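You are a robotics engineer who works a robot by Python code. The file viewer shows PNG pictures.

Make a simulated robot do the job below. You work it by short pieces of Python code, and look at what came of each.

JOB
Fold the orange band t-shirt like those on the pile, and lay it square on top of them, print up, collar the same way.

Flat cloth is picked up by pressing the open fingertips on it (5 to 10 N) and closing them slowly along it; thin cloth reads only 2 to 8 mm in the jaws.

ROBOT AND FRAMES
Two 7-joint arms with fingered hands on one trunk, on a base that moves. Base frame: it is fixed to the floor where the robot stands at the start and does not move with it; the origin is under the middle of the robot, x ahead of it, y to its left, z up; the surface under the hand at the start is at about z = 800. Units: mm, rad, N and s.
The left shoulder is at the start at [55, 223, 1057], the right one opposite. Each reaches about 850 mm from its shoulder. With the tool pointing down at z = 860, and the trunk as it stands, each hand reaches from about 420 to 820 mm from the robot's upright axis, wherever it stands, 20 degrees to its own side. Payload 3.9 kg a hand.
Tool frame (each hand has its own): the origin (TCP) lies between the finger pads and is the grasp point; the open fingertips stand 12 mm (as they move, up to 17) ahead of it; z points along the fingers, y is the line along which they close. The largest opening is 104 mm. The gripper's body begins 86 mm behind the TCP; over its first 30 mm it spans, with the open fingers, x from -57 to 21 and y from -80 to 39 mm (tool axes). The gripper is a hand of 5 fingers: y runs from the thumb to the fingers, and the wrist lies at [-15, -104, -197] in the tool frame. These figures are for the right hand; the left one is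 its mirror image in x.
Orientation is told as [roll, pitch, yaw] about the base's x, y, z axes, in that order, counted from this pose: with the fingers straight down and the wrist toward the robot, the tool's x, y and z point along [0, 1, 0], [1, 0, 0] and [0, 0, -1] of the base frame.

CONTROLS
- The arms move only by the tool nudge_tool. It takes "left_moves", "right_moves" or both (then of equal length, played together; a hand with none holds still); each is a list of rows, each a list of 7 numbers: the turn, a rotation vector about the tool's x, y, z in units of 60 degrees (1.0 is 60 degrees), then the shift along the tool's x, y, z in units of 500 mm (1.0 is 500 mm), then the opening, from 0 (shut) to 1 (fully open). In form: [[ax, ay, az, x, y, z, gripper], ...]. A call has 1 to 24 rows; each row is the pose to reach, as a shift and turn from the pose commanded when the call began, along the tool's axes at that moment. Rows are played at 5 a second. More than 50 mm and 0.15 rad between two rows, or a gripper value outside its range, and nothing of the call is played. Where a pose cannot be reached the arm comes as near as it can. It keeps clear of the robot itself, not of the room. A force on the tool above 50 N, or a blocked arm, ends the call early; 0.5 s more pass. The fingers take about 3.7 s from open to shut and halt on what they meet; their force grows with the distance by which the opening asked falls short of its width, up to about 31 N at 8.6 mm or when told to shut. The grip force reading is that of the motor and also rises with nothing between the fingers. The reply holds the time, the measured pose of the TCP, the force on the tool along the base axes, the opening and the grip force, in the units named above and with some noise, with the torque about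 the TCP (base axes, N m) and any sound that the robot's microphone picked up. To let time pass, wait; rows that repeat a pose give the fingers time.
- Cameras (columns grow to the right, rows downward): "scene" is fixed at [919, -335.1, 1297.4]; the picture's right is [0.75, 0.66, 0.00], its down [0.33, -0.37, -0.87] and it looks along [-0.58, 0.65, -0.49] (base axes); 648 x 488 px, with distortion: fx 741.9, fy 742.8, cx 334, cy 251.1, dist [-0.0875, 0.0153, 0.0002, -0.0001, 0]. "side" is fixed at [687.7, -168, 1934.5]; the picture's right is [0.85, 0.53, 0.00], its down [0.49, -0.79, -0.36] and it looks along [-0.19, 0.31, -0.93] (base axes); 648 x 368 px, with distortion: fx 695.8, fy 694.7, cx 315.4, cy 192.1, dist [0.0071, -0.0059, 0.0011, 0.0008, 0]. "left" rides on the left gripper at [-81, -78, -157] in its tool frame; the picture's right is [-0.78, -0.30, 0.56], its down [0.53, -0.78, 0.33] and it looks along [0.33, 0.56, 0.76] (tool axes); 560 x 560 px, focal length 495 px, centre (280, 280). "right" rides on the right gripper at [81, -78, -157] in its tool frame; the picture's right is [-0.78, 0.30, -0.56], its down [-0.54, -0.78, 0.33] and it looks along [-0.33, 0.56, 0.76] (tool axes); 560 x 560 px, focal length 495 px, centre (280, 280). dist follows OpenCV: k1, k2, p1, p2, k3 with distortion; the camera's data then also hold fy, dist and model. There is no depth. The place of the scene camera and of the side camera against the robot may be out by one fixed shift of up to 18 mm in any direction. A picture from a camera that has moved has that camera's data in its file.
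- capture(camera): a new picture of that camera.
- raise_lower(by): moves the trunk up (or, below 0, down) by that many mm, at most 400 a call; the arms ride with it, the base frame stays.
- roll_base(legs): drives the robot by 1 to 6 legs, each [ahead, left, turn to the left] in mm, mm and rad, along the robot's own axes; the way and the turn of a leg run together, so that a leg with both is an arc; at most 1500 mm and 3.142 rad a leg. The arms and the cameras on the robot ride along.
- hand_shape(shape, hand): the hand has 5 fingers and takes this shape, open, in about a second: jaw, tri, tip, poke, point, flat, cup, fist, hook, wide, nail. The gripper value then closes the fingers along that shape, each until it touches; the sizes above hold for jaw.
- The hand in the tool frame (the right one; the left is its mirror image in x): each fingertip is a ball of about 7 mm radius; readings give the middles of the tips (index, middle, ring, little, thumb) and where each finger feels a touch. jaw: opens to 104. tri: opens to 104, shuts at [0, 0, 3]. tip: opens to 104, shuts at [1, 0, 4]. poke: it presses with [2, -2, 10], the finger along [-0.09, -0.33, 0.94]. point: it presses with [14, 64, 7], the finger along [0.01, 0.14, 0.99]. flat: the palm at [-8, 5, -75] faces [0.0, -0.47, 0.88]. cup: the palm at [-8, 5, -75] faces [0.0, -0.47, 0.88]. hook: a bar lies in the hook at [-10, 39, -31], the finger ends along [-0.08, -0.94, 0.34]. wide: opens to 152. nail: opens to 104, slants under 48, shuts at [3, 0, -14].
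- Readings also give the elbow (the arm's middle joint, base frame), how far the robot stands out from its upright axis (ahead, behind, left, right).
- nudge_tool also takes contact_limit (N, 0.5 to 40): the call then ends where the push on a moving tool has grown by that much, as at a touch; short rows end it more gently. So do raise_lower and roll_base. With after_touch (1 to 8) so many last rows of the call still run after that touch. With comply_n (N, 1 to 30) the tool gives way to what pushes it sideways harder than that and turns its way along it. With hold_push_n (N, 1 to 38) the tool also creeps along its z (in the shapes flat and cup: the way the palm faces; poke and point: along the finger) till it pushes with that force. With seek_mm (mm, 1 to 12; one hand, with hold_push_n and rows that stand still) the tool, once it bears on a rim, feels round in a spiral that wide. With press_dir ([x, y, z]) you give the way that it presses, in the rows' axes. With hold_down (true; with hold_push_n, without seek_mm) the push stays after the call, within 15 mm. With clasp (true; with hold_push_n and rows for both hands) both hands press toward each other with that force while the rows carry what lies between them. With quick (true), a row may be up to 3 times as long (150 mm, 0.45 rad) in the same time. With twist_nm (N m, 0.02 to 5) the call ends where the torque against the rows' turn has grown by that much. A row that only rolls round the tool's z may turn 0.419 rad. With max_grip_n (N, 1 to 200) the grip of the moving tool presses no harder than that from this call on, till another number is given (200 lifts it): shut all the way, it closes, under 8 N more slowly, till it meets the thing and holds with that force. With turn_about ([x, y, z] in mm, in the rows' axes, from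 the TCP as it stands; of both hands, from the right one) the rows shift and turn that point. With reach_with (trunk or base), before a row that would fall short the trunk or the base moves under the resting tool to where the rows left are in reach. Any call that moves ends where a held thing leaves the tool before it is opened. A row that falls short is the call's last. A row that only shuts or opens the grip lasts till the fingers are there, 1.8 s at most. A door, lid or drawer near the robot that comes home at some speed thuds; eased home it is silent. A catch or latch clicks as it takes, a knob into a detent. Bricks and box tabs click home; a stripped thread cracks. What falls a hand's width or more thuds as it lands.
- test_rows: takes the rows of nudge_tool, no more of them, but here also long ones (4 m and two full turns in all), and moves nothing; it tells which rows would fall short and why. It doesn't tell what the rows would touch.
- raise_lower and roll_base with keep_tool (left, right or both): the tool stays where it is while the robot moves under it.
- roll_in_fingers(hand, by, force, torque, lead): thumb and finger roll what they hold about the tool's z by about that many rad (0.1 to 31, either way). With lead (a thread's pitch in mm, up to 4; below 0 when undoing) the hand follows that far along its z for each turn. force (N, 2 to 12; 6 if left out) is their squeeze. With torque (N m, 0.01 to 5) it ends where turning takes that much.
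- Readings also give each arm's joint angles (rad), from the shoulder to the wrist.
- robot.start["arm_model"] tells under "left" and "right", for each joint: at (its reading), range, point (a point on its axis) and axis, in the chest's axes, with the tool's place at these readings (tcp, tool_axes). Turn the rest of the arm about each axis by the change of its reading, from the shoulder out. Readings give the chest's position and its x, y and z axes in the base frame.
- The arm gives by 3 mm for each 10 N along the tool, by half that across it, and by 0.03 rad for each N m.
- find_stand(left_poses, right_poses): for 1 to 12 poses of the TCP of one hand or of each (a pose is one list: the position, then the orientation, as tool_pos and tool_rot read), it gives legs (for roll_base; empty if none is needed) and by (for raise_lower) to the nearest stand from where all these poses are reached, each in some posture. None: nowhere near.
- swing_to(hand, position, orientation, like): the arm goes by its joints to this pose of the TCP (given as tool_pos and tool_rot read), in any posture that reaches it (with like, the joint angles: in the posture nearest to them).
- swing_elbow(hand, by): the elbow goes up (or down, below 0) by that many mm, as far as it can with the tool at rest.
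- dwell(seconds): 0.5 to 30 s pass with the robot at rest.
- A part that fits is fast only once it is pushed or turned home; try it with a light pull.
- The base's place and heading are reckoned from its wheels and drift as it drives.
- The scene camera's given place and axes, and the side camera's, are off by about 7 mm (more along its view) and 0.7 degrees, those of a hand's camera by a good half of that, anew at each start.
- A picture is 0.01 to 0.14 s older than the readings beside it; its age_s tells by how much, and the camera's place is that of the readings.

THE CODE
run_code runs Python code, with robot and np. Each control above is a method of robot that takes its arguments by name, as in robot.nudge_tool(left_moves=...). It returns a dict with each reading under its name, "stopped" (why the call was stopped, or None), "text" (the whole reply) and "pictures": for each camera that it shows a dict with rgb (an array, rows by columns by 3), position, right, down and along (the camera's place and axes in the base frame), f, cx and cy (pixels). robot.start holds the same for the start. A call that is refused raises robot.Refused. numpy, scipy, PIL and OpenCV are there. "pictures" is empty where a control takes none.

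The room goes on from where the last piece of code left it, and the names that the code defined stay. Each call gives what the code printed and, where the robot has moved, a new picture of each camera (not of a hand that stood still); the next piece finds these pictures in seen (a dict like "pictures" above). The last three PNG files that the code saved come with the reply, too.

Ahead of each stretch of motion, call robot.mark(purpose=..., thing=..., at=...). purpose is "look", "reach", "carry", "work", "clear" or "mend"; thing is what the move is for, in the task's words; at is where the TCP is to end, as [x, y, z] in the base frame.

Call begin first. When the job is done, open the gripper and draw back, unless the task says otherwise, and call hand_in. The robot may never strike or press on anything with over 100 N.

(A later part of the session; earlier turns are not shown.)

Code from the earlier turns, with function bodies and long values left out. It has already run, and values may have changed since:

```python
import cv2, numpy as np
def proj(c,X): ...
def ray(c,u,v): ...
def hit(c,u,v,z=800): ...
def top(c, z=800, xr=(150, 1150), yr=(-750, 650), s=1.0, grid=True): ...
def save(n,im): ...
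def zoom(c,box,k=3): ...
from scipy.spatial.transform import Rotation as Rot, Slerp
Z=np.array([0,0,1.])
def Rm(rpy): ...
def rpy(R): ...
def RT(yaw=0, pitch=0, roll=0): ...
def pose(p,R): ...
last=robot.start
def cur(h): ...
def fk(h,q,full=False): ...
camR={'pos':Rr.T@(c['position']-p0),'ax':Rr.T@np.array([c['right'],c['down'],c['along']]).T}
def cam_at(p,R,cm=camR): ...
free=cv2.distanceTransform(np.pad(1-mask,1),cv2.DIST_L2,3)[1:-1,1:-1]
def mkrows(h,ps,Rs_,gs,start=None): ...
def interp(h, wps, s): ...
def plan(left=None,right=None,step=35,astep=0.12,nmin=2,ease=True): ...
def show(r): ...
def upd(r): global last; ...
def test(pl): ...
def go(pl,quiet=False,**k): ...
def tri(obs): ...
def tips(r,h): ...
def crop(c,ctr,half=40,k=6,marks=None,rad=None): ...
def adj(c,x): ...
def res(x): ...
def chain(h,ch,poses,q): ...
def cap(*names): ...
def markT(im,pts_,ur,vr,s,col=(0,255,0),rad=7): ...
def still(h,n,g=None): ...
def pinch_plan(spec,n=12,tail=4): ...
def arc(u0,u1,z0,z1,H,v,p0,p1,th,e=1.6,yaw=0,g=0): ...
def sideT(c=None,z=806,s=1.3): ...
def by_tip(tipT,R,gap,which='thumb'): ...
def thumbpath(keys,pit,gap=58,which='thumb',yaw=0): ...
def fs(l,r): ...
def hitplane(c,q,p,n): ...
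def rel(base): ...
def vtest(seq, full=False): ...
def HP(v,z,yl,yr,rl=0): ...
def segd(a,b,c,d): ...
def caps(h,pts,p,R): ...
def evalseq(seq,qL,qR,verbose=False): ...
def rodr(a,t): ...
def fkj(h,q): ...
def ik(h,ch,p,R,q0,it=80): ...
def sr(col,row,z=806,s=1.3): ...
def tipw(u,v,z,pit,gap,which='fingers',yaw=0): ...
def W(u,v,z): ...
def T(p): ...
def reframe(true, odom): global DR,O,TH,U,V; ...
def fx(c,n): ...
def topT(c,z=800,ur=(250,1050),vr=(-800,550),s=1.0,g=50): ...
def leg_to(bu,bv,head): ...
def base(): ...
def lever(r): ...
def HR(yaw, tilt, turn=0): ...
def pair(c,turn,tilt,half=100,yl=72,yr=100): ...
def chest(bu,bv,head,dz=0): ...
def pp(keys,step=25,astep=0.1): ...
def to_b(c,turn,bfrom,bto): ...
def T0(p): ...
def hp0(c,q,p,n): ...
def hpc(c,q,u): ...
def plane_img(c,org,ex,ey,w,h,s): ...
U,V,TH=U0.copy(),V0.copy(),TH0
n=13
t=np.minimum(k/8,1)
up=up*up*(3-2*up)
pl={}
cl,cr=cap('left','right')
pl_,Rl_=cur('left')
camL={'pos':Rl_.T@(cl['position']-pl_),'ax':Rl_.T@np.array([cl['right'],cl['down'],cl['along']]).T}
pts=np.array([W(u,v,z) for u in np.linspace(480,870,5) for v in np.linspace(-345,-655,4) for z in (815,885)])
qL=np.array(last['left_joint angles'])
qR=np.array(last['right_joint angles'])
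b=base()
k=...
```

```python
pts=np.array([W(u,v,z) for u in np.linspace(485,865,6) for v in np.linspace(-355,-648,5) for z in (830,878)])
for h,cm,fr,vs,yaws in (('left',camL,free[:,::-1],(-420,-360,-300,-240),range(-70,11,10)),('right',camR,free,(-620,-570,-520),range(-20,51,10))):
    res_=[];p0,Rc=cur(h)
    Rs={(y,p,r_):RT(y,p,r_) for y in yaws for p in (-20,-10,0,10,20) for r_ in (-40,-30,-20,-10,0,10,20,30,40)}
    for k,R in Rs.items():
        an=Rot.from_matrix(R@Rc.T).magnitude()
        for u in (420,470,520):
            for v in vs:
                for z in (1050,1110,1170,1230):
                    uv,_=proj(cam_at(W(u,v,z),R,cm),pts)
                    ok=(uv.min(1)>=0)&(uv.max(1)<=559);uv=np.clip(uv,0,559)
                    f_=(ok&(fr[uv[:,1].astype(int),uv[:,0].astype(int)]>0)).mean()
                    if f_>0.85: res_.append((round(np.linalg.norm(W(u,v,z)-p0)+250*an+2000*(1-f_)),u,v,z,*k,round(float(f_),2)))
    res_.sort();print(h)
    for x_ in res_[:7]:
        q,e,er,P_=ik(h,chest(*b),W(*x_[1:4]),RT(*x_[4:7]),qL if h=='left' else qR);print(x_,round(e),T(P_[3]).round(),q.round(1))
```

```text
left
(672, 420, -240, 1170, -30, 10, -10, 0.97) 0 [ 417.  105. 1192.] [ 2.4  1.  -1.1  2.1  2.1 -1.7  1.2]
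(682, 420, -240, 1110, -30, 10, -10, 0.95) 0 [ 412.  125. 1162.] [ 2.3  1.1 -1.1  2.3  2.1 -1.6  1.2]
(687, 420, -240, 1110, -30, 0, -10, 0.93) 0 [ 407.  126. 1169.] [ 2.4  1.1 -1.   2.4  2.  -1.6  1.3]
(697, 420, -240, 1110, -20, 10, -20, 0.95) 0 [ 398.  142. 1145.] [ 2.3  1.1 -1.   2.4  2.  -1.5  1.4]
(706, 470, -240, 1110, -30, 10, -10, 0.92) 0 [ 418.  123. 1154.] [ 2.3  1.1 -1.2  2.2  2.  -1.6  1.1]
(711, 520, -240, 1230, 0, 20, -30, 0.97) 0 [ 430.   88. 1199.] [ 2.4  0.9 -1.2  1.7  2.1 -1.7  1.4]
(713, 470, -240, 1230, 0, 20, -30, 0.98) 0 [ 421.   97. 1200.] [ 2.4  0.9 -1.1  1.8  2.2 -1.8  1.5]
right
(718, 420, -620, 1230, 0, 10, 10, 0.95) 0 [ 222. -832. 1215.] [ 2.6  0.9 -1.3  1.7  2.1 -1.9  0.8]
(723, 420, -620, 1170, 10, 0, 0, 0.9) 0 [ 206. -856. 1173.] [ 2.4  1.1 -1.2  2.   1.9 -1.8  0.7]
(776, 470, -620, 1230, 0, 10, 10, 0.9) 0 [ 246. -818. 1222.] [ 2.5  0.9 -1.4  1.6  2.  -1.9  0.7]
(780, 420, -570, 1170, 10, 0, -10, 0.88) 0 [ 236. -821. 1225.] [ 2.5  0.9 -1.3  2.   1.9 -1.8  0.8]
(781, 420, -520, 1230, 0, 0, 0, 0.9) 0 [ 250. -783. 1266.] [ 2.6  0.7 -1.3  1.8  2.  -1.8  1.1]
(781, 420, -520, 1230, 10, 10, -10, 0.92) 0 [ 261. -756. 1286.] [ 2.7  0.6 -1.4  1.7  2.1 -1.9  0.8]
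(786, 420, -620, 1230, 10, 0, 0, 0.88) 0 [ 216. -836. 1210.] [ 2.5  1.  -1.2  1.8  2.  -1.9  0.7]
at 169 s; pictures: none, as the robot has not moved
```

```python
pl=plan(left=[(W(660,-340,1040),RT(-24,2,-5),0.75),(W(420,-240,1150),RT(-30,10,-10),1.0)],right=[(W(670,-597,1070),RT(8,0,2),0.75),(W(430,-595,1215),RT(4,8,5),1.0)],step=36)
test(pl)
robot.mark(purpose='clear',thing='folded orange band t-shirt on the pile',at=[float(a) for a in W(430,-595,1215)])
r=go(pl)
cl,cr=cap('left','right')
save('z1.png',np.hstack([topT(cl,872,(420,920),(-720,-280),1.6),topT(cr,872,(420,920),(-720,-280),1.6)]))
save('z2.png',zoom(cl,(0,0,560,560),2.2));save('z3.png',zoom(cr,(0,0,560,560),2.2))
```

```text
17 rows: every row is in reach
left fingertips at the last pose, as now bent (base frame): [[480.0, -183.0, 1144.0], [486.0, -167.0, 1140.0], [493.0, -151.0, 1140.0], [501.0, -135.0, 1148.0], [427.0, -156.0, 1147.0]]
right fingertips at the last pose, as now bent (base frame): [[553.0, -499.0, 1207.0], [557.0, -515.0, 1205.0], [562.0, -532.0, 1208.0], [569.0, -546.0, 1218.0], [498.0, -519.0, 1215.0]]
t 173.2 stopped None
left uvz [ 418.9 -240.7 1148.1] rot [-13.6   3.1 -21.2] F [0.6, -0.4, 1.0] gap 100.3 ff 0.1 elbow [ 394.  123. 1192.] q [2.491, 1.028, -1.21, 2.203, 2.142, -1.574, 1.138]
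right uvz [ 429.3 -594.4 1213.9] rot [ 5.4  7.5 14.8] F [0.1, -0.3, -0.2] gap 98.9 ff 0.2 elbow [ 236. -826. 1217.] q [2.508, 0.899, -1.272, 1.772, 2.007, -1.868, 0.838]
base [178.9, -303.0, -0.017] chest [193.3, -303.9, 1065.8] [-181.0, 210.0]
at 173 s; pictures: scene, right, left, side, z1.png, z2.png, z3.png
```

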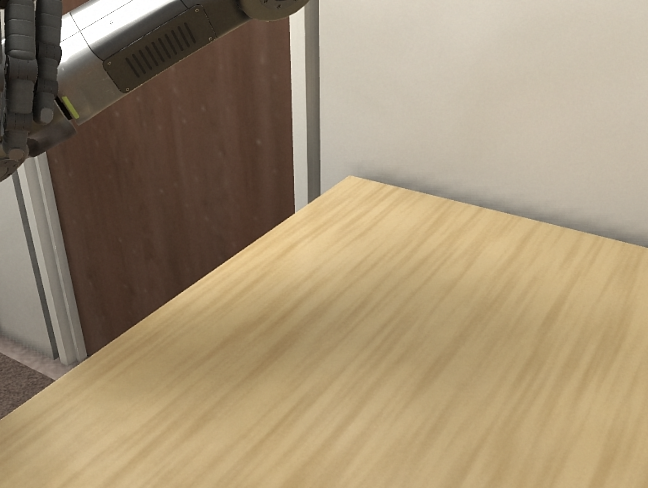

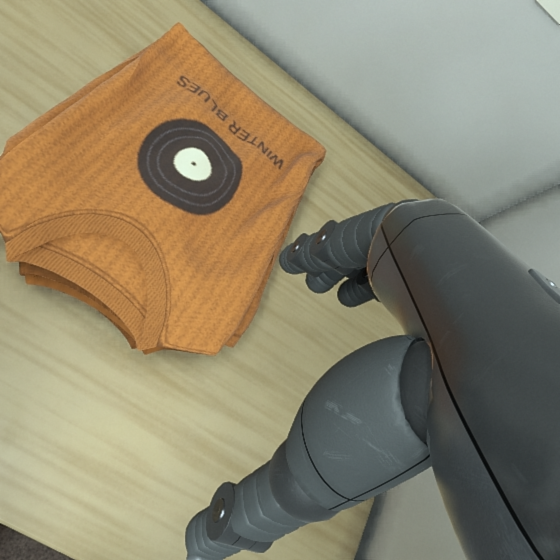

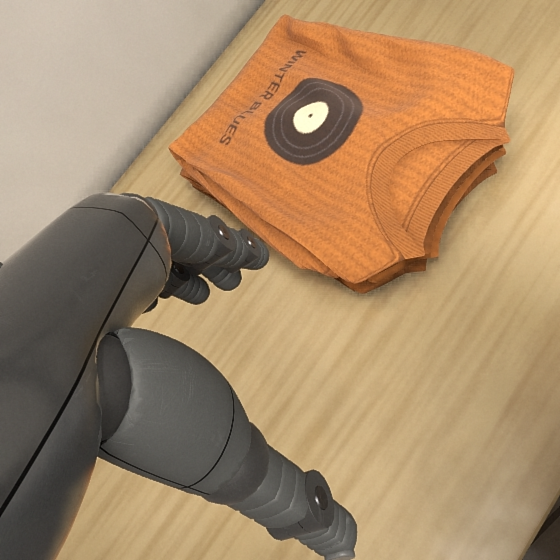

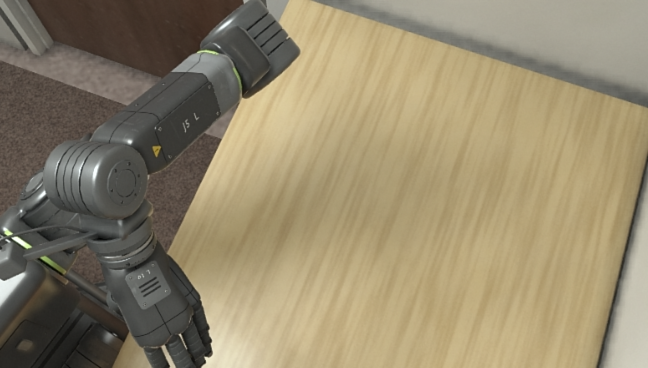

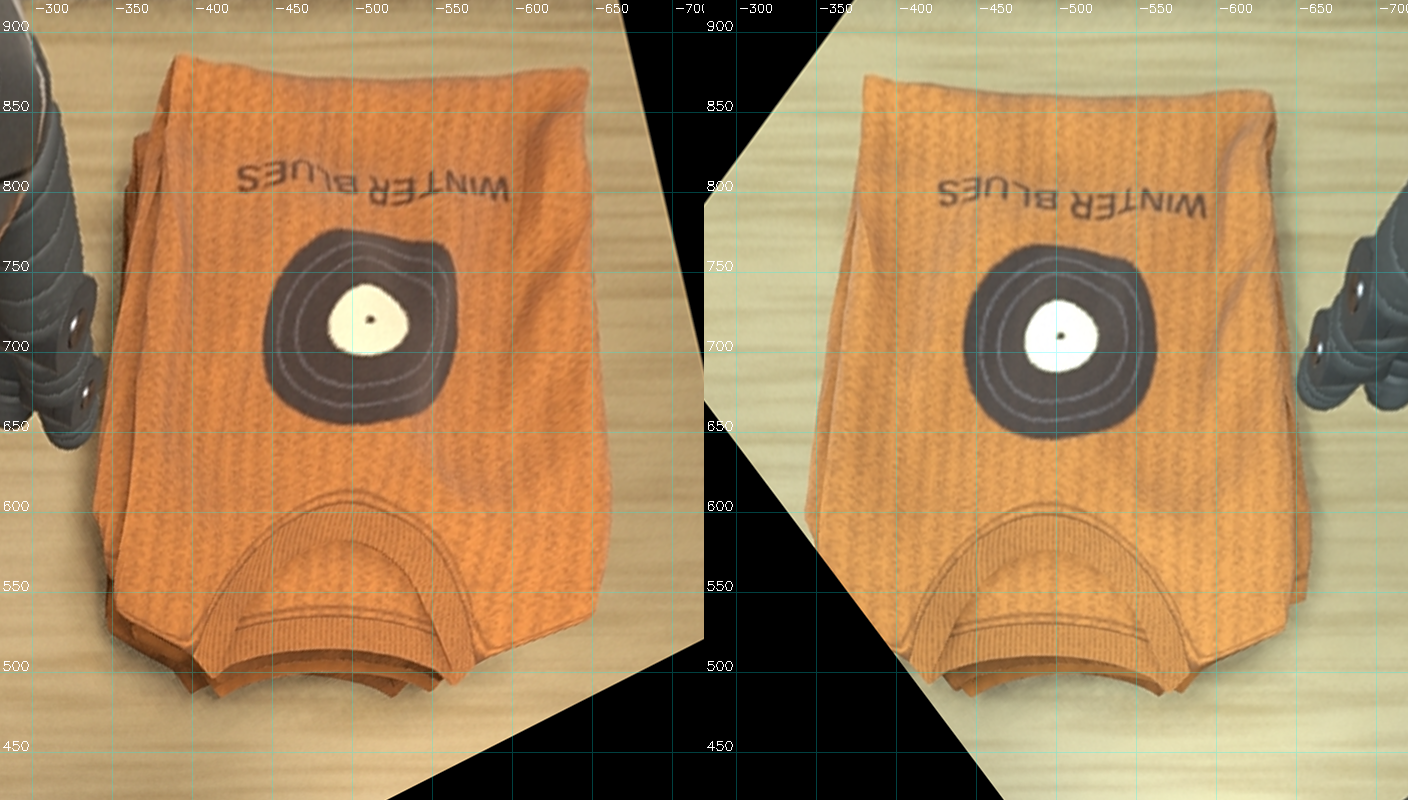

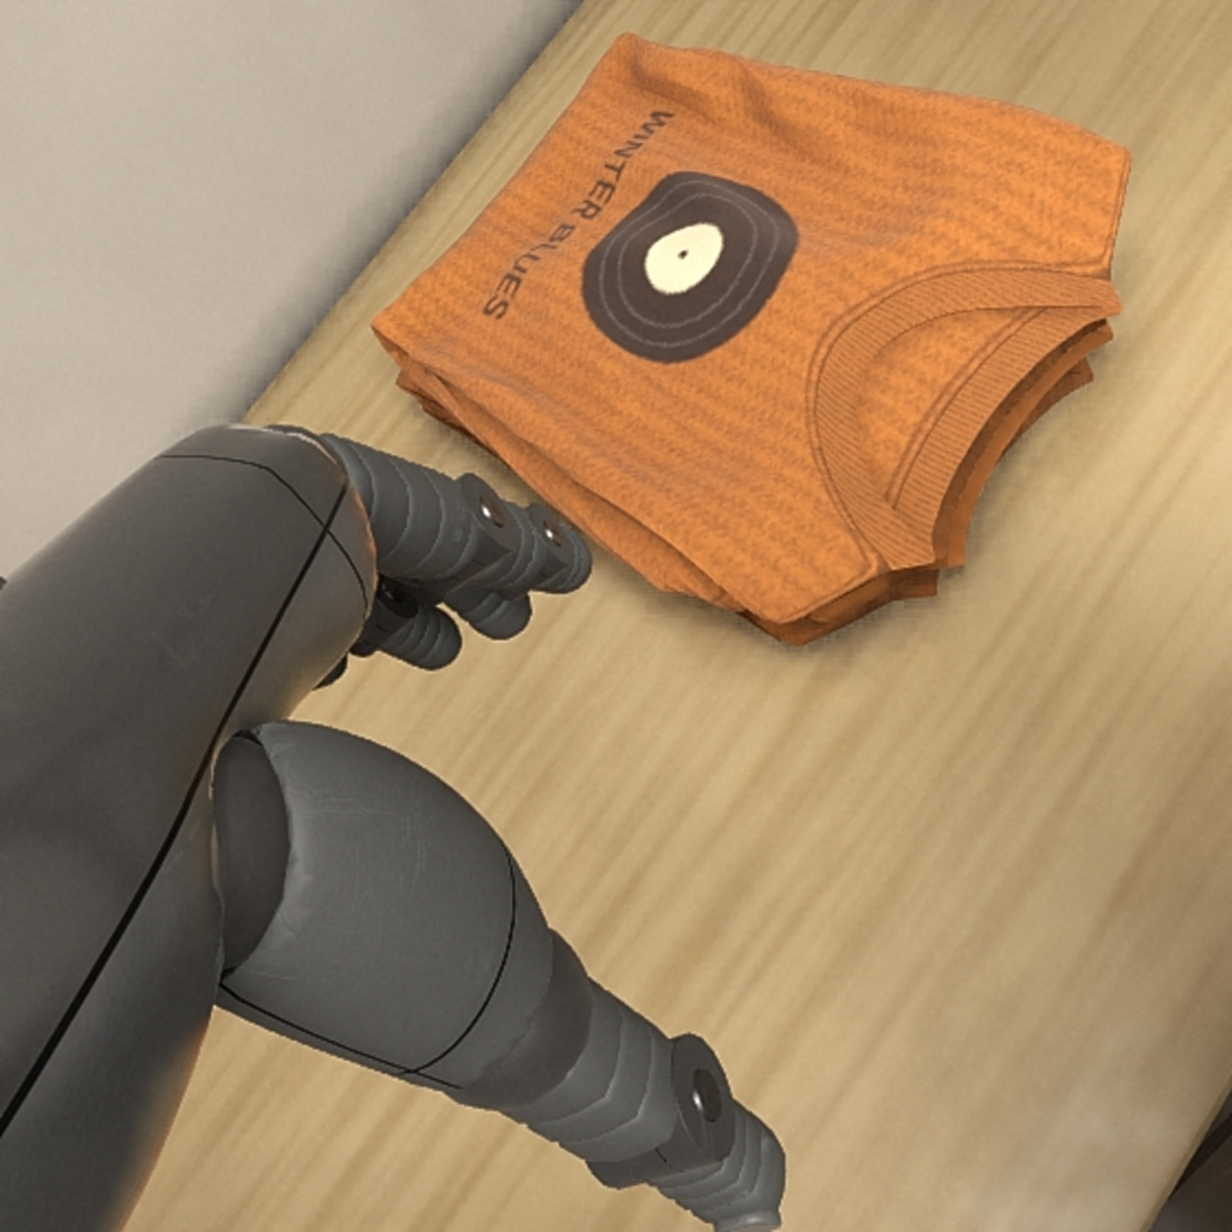

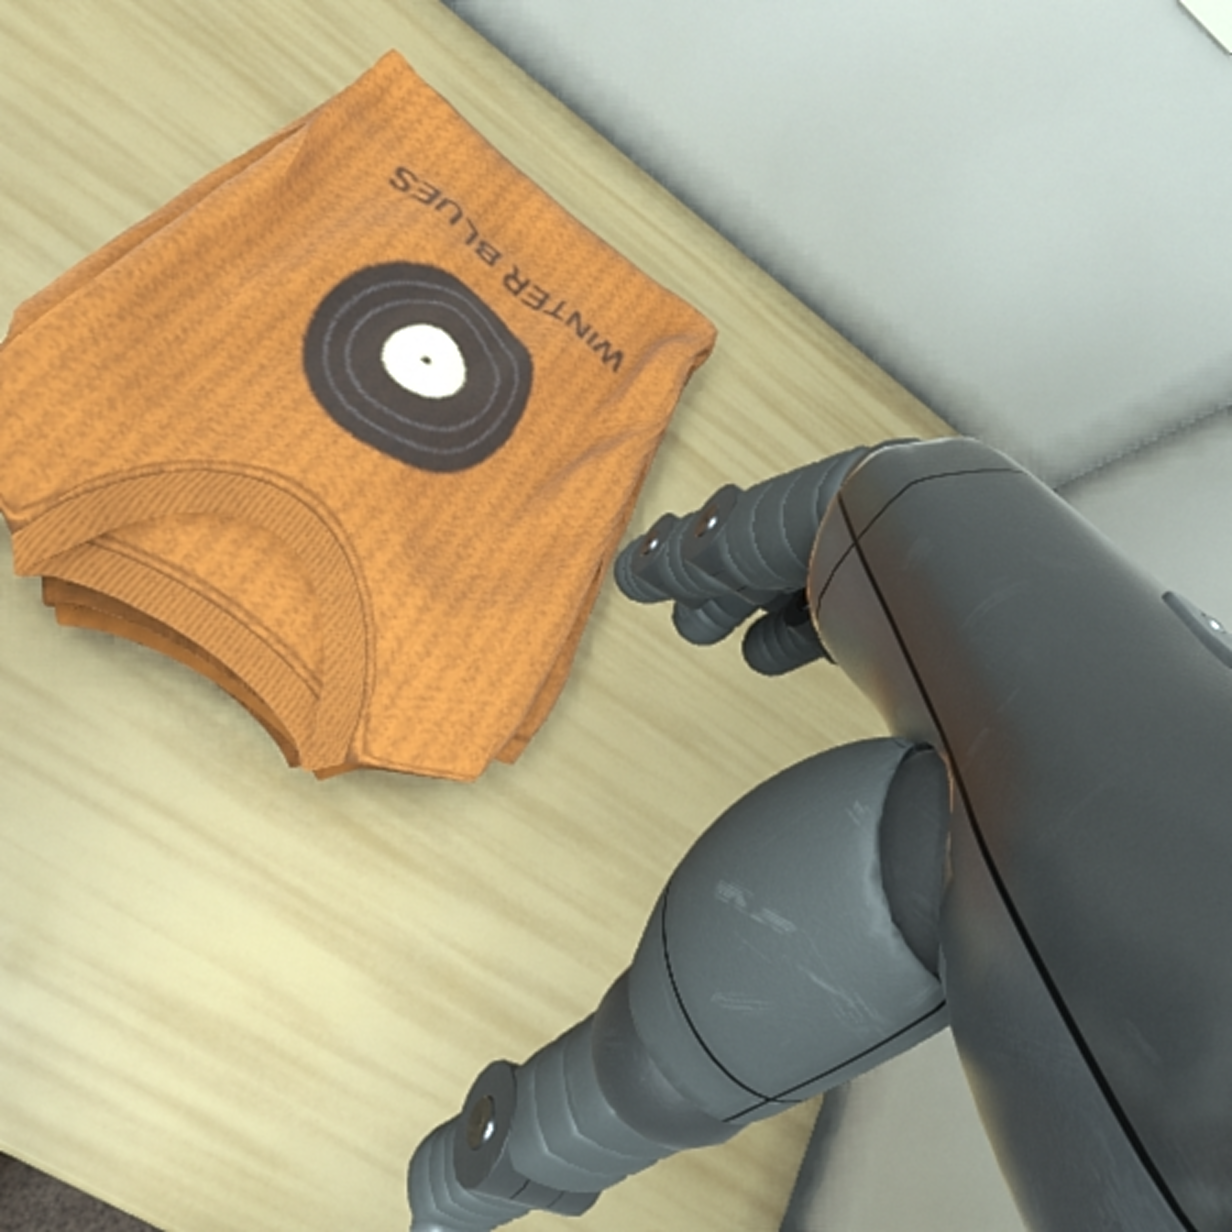

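```python
k=2.2
for nm,a,b_ in [('disc',(683,254),(425,360)),('tipL',(938,565),(17,574)),('tipR',(1123,311),(310,770)),('farL',(372,324),(392,49)),('farR',(628,33),(716,331)),('shoulderR',(1129,152),(477,780))]:
    print(nm,tri([(cl,(a[0]/k-.3,a[1]/k-.3)),(cr,(b_[0]/k-.3,b_[1]/k-.3))]))
FIN0=(cl,cr)
def tk(vl,vr,zl,zr,g=76): return (W(636,vl,zl+3),RT(4),g/104),(W(632,vr,zr+3),RT(-4),g/104)
qL=np.array(last['left_joint angles']);qR=np.array(last['right_joint angles']);b=base()
seq=[(b,(W(540,-280,1000),RT(-10,4,-4)),(W(540,-650,1030),RT(0,3,2)))]+[(b,l[:2],r_[:2]) for l,r_ in [tk(-315,-688,900,900),tk(-315,-688,852,848),tk(-363,-644,868,866)]]
print(evalseq(seq,qL,qR,True)[0]);print(vtest(seq))
```

```text
disc (array([ 704. , -502.3,  886.5]), [3.2, 3.2])
tipL (array([ 497.6, -417.3,  858. ]), [0.8, 0.8])
tipR (array([ 494. , -573.4,  857.9]), [1.8, 1.8])
farL (array([ 858.2, -384.1,  889.9]), [2.6, 2.6])
farR (array([ 846.7, -629.7,  890. ]), [2.8, 2.8])
shoulderR (array([ 528.5, -641.5,  880.8]), [2.8, 2.8])
(np.float64(122.6), np.float64(-327.5), np.float64(-11.0)) [ 540. -280. 1000.] err 0 mL 0.22(j4) mR 0.52(j4) clr 186 wall 16 [ 466.   68. 1166.] [ 239. -862. 1119.]
(np.float64(122.6), np.float64(-327.5), np.float64(-11.0)) [ 636. -315.  903.] err 0 mL 0.46(j6) mR 0.69(j4) clr 145 wall 23 [ 519.   -6. 1128.] [ 272. -855. 1060.]
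(np.float64(122.6), np.float64(-327.5), np.float64(-11.0)) [ 636. -315.  855.] err 0 mL 0.47(j6) mR 0.68(j4) clr 145 wall 23 [ 526.   -7. 1090.] [ 270. -855. 1030.]
(np.float64(122.6), np.float64(-327.5), np.float64(-11.0)) [ 636. -363.  871.] err 0 mL 0.45(j6) mR 0.63(j4) clr 53 wall 35 [ 537.  -55. 1108.] [ 294. -843. 1032.]
{'err': 0, 'marg': np.float64(0.22), 'clr': 53, 'wall': 16}
every row is in reach
at 173 s; pictures: scene, side
```

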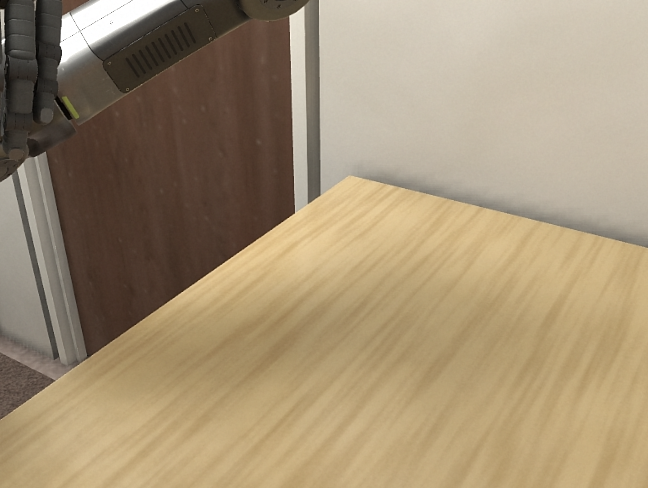

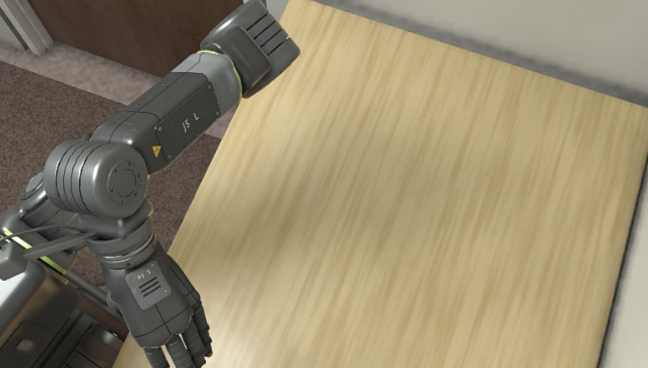

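```python
l1,r1=tk(-317,-684,915,915);l2,r2=tk(-317,-684,856,852)
pl=plan(left=[(W(560,-285,1020),RT(-8,4,-3),0.8),l1,l2],right=[(W(590,-635,1050),RT(-2,3,2),0.8),r1,r2],step=32)
test(pl)
robot.mark(purpose='reach',thing='side edges of the folded orange band t-shirt',at=[float(a) for a in r2[0]])
r=go(pl)
cl,cr=cap('left','right')
a=markT(topT(cl,862,(500,800),(-480,-260),3),tips(last,'left'),(500,800),(-480,-260),3)
b_=markT(topT(cr,860,(500,800),(-740,-520),3),tips(last,'right'),(500,800),(-740,-520),3)
save('z1.png',np.hstack([a,b_]));E0=(cl,cr)
```

```text
17 rows: every row is in reach
left fingertips at the last pose, as now bent (base frame): [[740.0, -194.0, 855.0], [737.0, -178.0, 854.0], [733.0, -161.0, 858.0], [727.0, -147.0, 877.0], [625.0, -217.0, 857.0]]
right fingertips at the last pose, as now bent (base frame): [[800.0, -553.0, 852.0], [802.0, -570.0, 851.0], [805.0, -587.0, 855.0], [804.0, -602.0, 874.0], [683.0, -571.0, 854.0]]
t 177.2 stopped None
left uvz [ 636.1 -316.7  858.2] rot [ 0.1  0.1 13.8] F [-0.1, 0.0, 0.1] gap 77.4 ff 0.0 elbow [ 520.  -14. 1127.] q [1.991, 0.565, -1.885, 2.033, 1.051, -1.433, 1.799]
right uvz [ 632.1 -684.3  854.4] rot [0.2 0.1 5.8] F [-0.1, -0.1, -0.2] gap 74.8 ff 0.1 elbow [ 271. -854. 1069.] q [1.794, 1.009, -1.677, 1.834, 1.124, -1.042, 0.85]
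base [178.9, -303.0, -0.017] chest [194.1, -304.2, 1065.5] [-181.0, 210.0]
at 177 s; pictures: scene, right, left, side, z1.png
```

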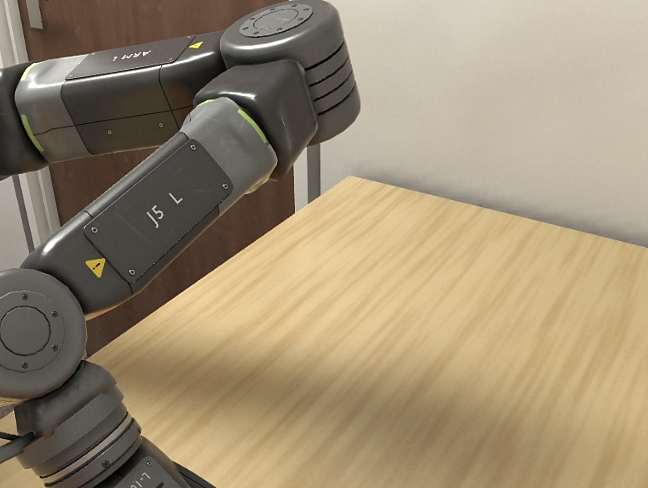

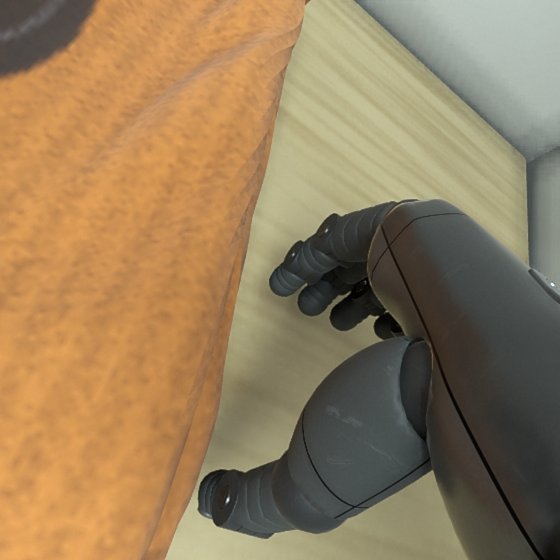

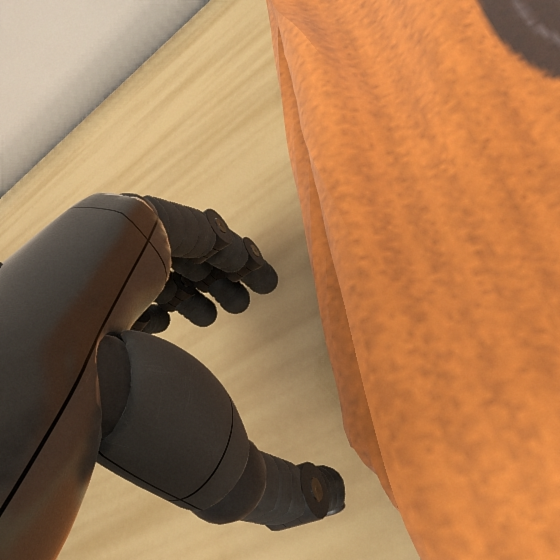

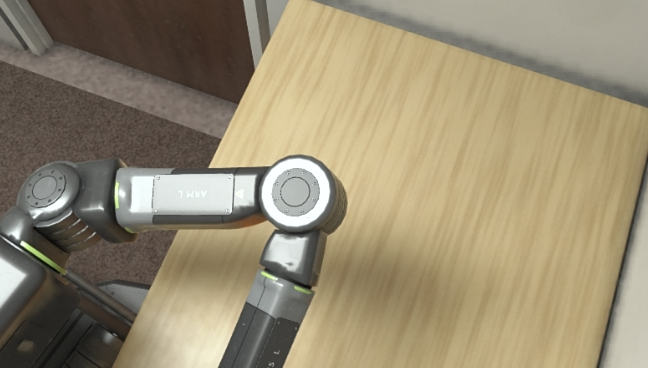

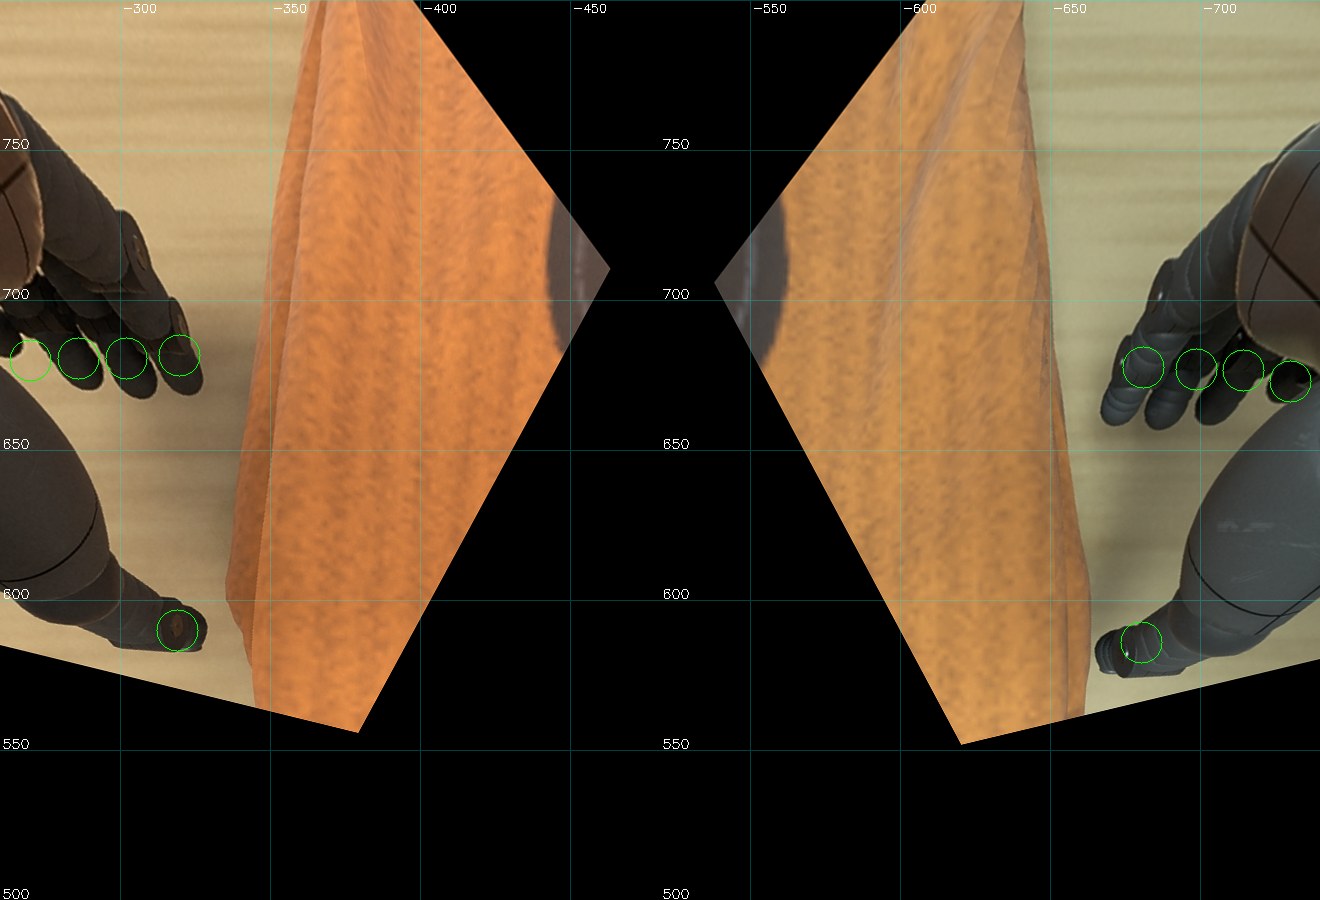

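```python
def tk2(ul,vl,zl,ur,vr,zr,g=76): return (W(ul,vl,zl+3),RT(4),g/104),(W(ur,vr,zr+3),RT(-4),g/104)
ks=[tk2(650,-324,854,630,-676,850),tk2(651,-340,857,630,-663,854),tk2(651,-353,864,630,-653,862),tk2(651,-363,872,630,-644,870)]
pl=plan(left=[a[0] for a in ks],right=[a[1] for a in ks],step=6,ease=False);test(pl)
robot.mark(purpose='work',thing='side edges of the folded orange band t-shirt, tuck in square',at=[float(a) for a in ks[-1][1][0]])
r=go(pl,contact_limit=5)
cl,cr=cap('left','right');E1=(cl,cr)
save('z1.png',np.hstack([topT(cl,868,(500,800),(-480,-260),3),topT(cr,868,(500,800),(-740,-520),3)]))
```

```text
11 rows: every row is in reach
left fingertips at the last pose, as now bent (base frame): [[750.0, -240.0, 871.0], [746.0, -224.0, 871.0], [743.0, -208.0, 875.0], [740.0, -192.0, 889.0], [660.0, -257.0, 872.0]]
right fingertips at the last pose, as now bent (base frame): [[778.0, -515.0, 870.0], [779.0, -532.0, 870.0], [782.0, -548.0, 874.0], [783.0, -563.0, 887.0], [688.0, -531.0, 870.0]]
t 180.2 stopped None
left uvz [ 651.  -362.7  874.8] rot [ 0.2  0.2 13.8] F [0.1, 0.2, 0.1] gap 77.4 ff 0.0 elbow [ 531.  -58. 1135.] q [2.004, 0.426, -1.845, 1.881, 1.119, -1.443, 1.77]
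right uvz [ 630.8 -643.7  873.1] rot [0.  0.  6.1] F [-0.1, -0.3, -0.2] gap 74.8 ff 0.0 elbow [ 291. -845. 1080.] q [1.845, 0.939, -1.679, 1.89, 1.115, -1.119, 0.956]
base [178.9, -303.0, -0.017] chest [194.6, -304.2, 1064.6] [-181.0, 210.0]
at 182 s; pictures: scene, right, left, side, z1.png
```

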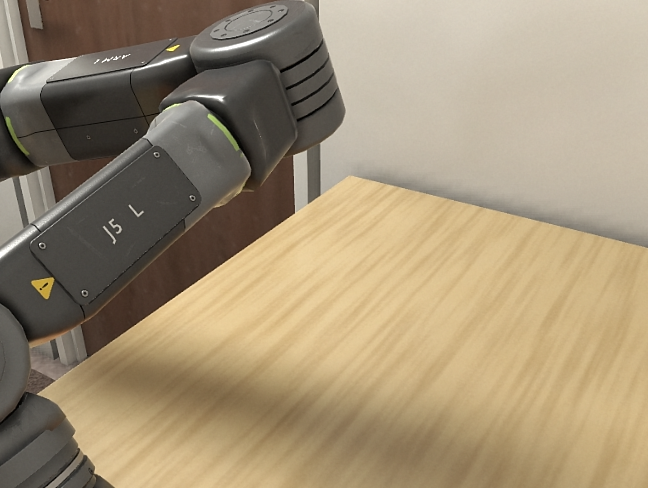

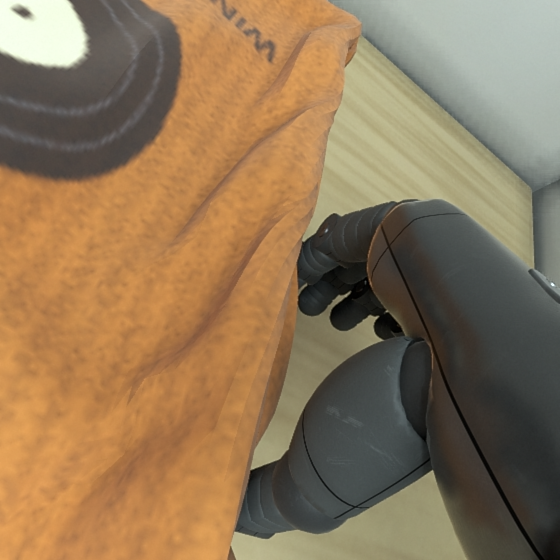

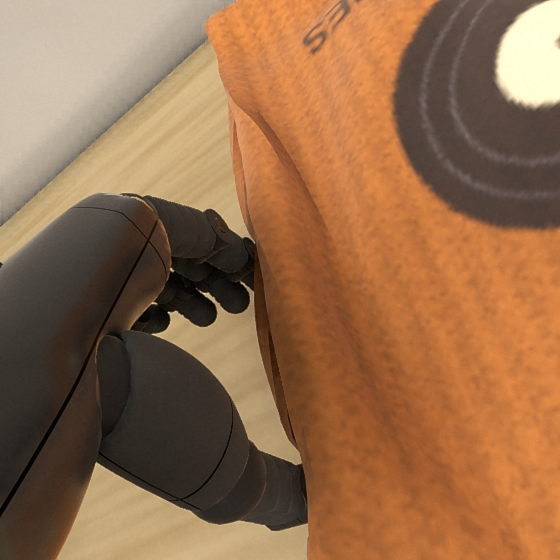

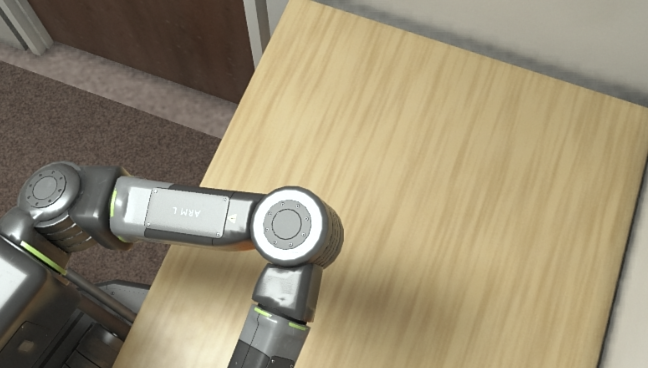

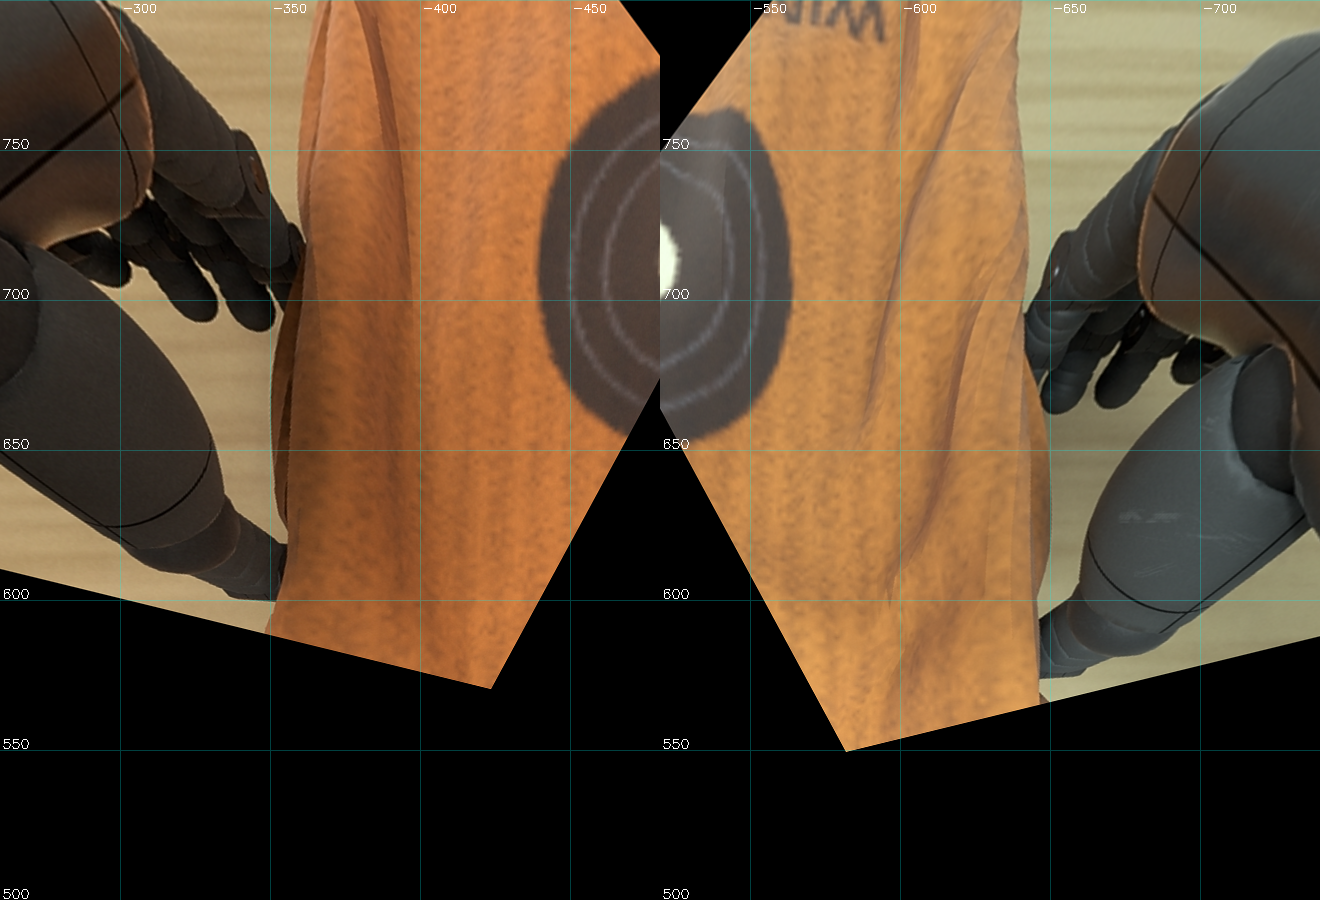

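```python
ks=[tk2(651,-328,874,630,-676,872)]
pl=plan(left=[a[0] for a in ks],right=[a[1] for a in ks],step=8)
robot.mark(purpose='clear',thing='side edges of the folded orange band t-shirt',at=[float(a) for a in ks[-1][1][0]])
r=go(pl)
cl,cr=cap('left','right');E2=(cl,cr)
save('z1.png',np.hstack([topT(E0[0],862,(540,800),(-420,-300),3),topT(cl,862,(540,800),(-420,-300),3),topT(E0[1],860,(540,800),(-700,-580),3),topT(cr,860,(540,800),(-700,-580),3)]))
```

```text
t 184.3 stopped None
left uvz [ 650.6 -328.3  877.3] rot [-0.3 -0.1 14.4] F [0.2, -0.3, -0.1] gap 77.4 ff 0.1 elbow [ 522.  -23. 1133.] q [2.012, 0.538, -1.848, 1.963, 1.096, -1.44, 1.756]
right uvz [ 629.5 -676.4  874.9] rot [ 0.1 -0.1  6.1] F [0.1, 0.3, 0.1] gap 74.8 ff 0.0 elbow [ 272. -854. 1077.] q [1.84, 1.004, -1.667, 1.859, 1.154, -1.087, 0.855]
base [178.9, -303.0, -0.017] chest [194.5, -304.2, 1064.6] [-181.0, 210.0]
at 184 s; pictures: scene, right, left, side, z1.png
```

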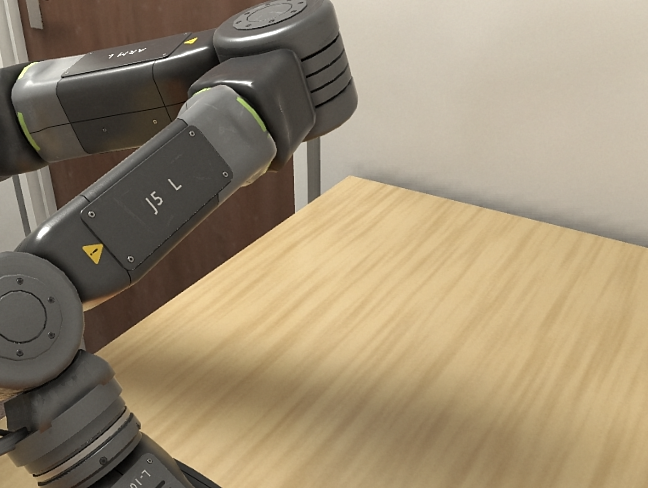

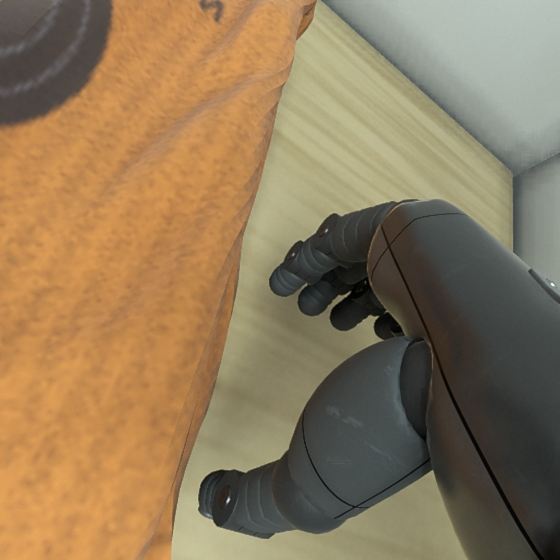

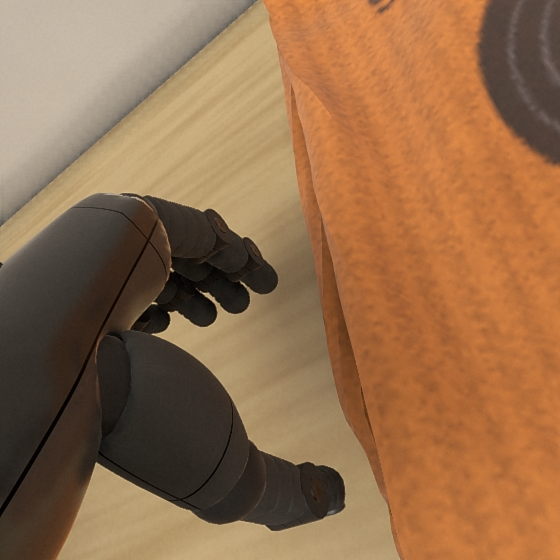

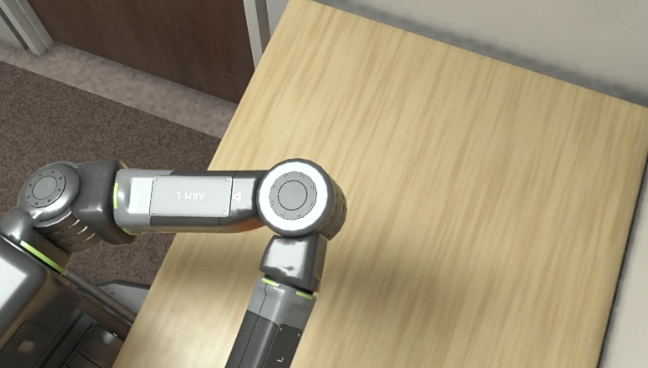

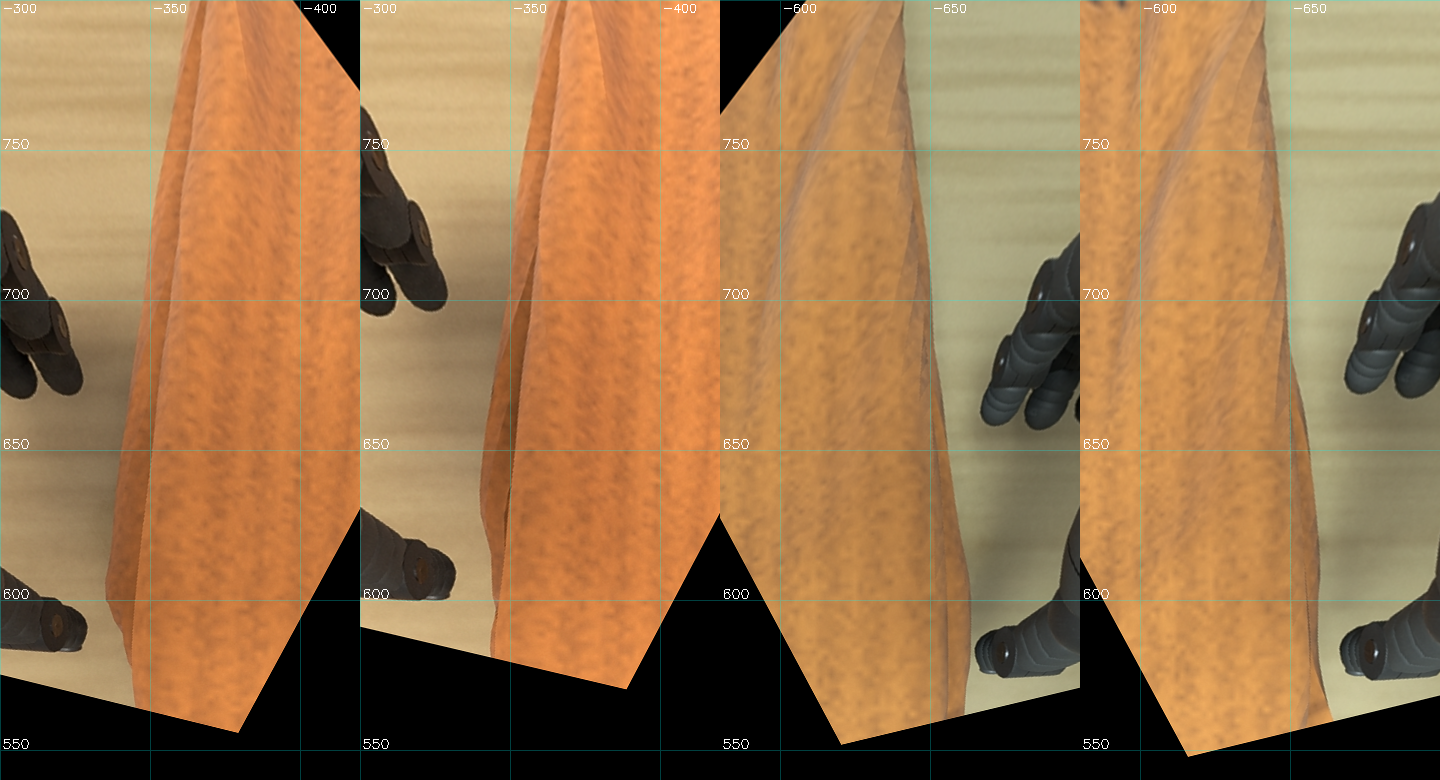

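```python
def tk3(ul,vl,zl,ur,vr,zr,g): return (W(ul,vl,zl+3),RT(6),g/104),(W(ur,vr,zr+3),RT(-6),g/104)
ks=[tk3(642,-322,860,600,-682,856,55),tk3(638,-327,854,590,-678,850,42),tk3(638,-345,856,590,-662,853,42),tk3(638,-360,865,590,-648,862,42),tk3(638,-373,869,590,-635,866,42),tk3(638,-386,870,590,-622,867,42)]
pl=plan(left=[a[0] for a in ks],right=[a[1] for a in ks],step=6.5,ease=False);test(pl)
robot.mark(purpose='work',thing='side edges of the folded orange band t-shirt, tuck in square',at=[float(a) for a in ks[-1][1][0]])
r=go(pl,contact_limit=5)
cl,cr=cap('left','right');E3=(cl,cr)
```

```text
17 rows: every row is in reach
left fingertips at the last pose, as now bent (base frame): [[741.0, -264.0, 869.0], [737.0, -248.0, 869.0], [733.0, -232.0, 873.0], [730.0, -216.0, 887.0], [652.0, -283.0, 870.0]]
right fingertips at the last pose, as now bent (base frame): [[734.0, -502.0, 866.0], [736.0, -519.0, 866.0], [738.0, -535.0, 871.0], [738.0, -550.0, 884.0], [644.0, -514.0, 867.0]]
t 188.5 stopped stopped in row 14 (right hand): the force on the tool changed by as much as was asked; the commanded pose now lies on the row's line, as far along as the tool got
left uvz [ 638.6 -359.6  867.5] rot [ 0.5 -0.1 15.8] F [0.0, 0.5, -0.2] gap 41.8 ff 0.0 elbow [ 531.  -60. 1132.] q [1.981, 0.421, -1.848, 1.918, 1.098, -1.487, 1.841]
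right uvz [ 589.9 -649.3  864.9] rot [-0.4  0.   4. ] F [0.1, -0.8, 1.0] gap 42.3 ff 0.1 elbow [ 263. -858. 1074.] q [1.817, 1.035, -1.674, 2.044, 1.047, -1.168, 1.047]
base [178.9, -303.0, -0.017] chest [193.6, -304.3, 1066.6] [-183.0, 208.0]
at 188 s; pictures: scene, right, left, side
```

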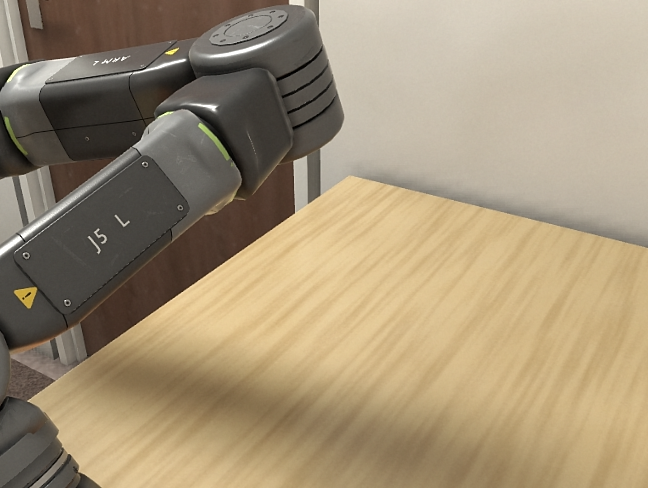

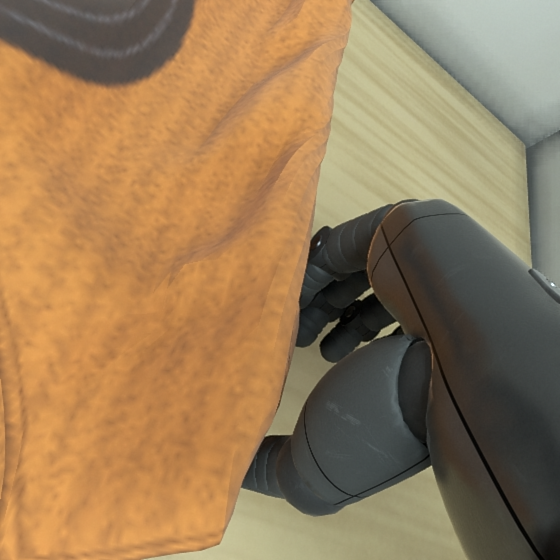

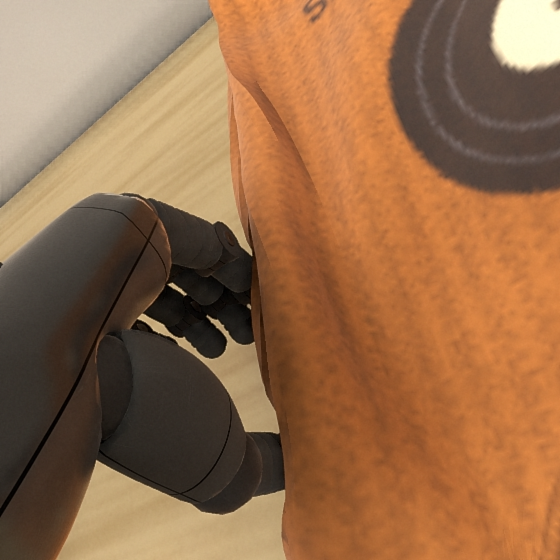

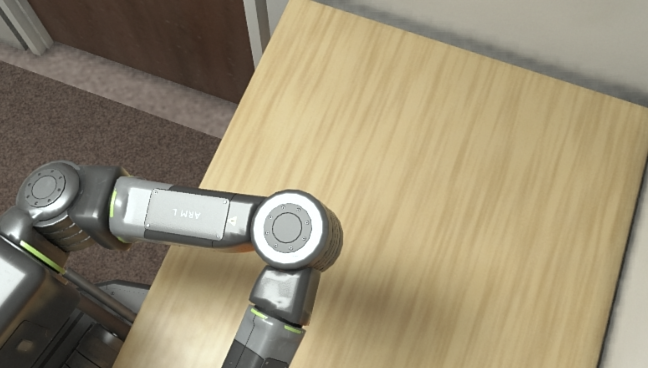

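```python
cs,cd,cl,cr=cap('scene','side','left','right')
save('a.png',np.hstack([cl['rgb'],cr['rgb']]))
save('b.png',cs['rgb'])
save('c.png',cd['rgb'])
print(T(cur('left')[0]),T(cur('right')[0]))
```

```text
[ 638.63252698 -359.56399216  867.5       ] [ 589.87975022 -649.2999008   864.9       ]
at 188 s; pictures: a.png, b.png, c.png
```

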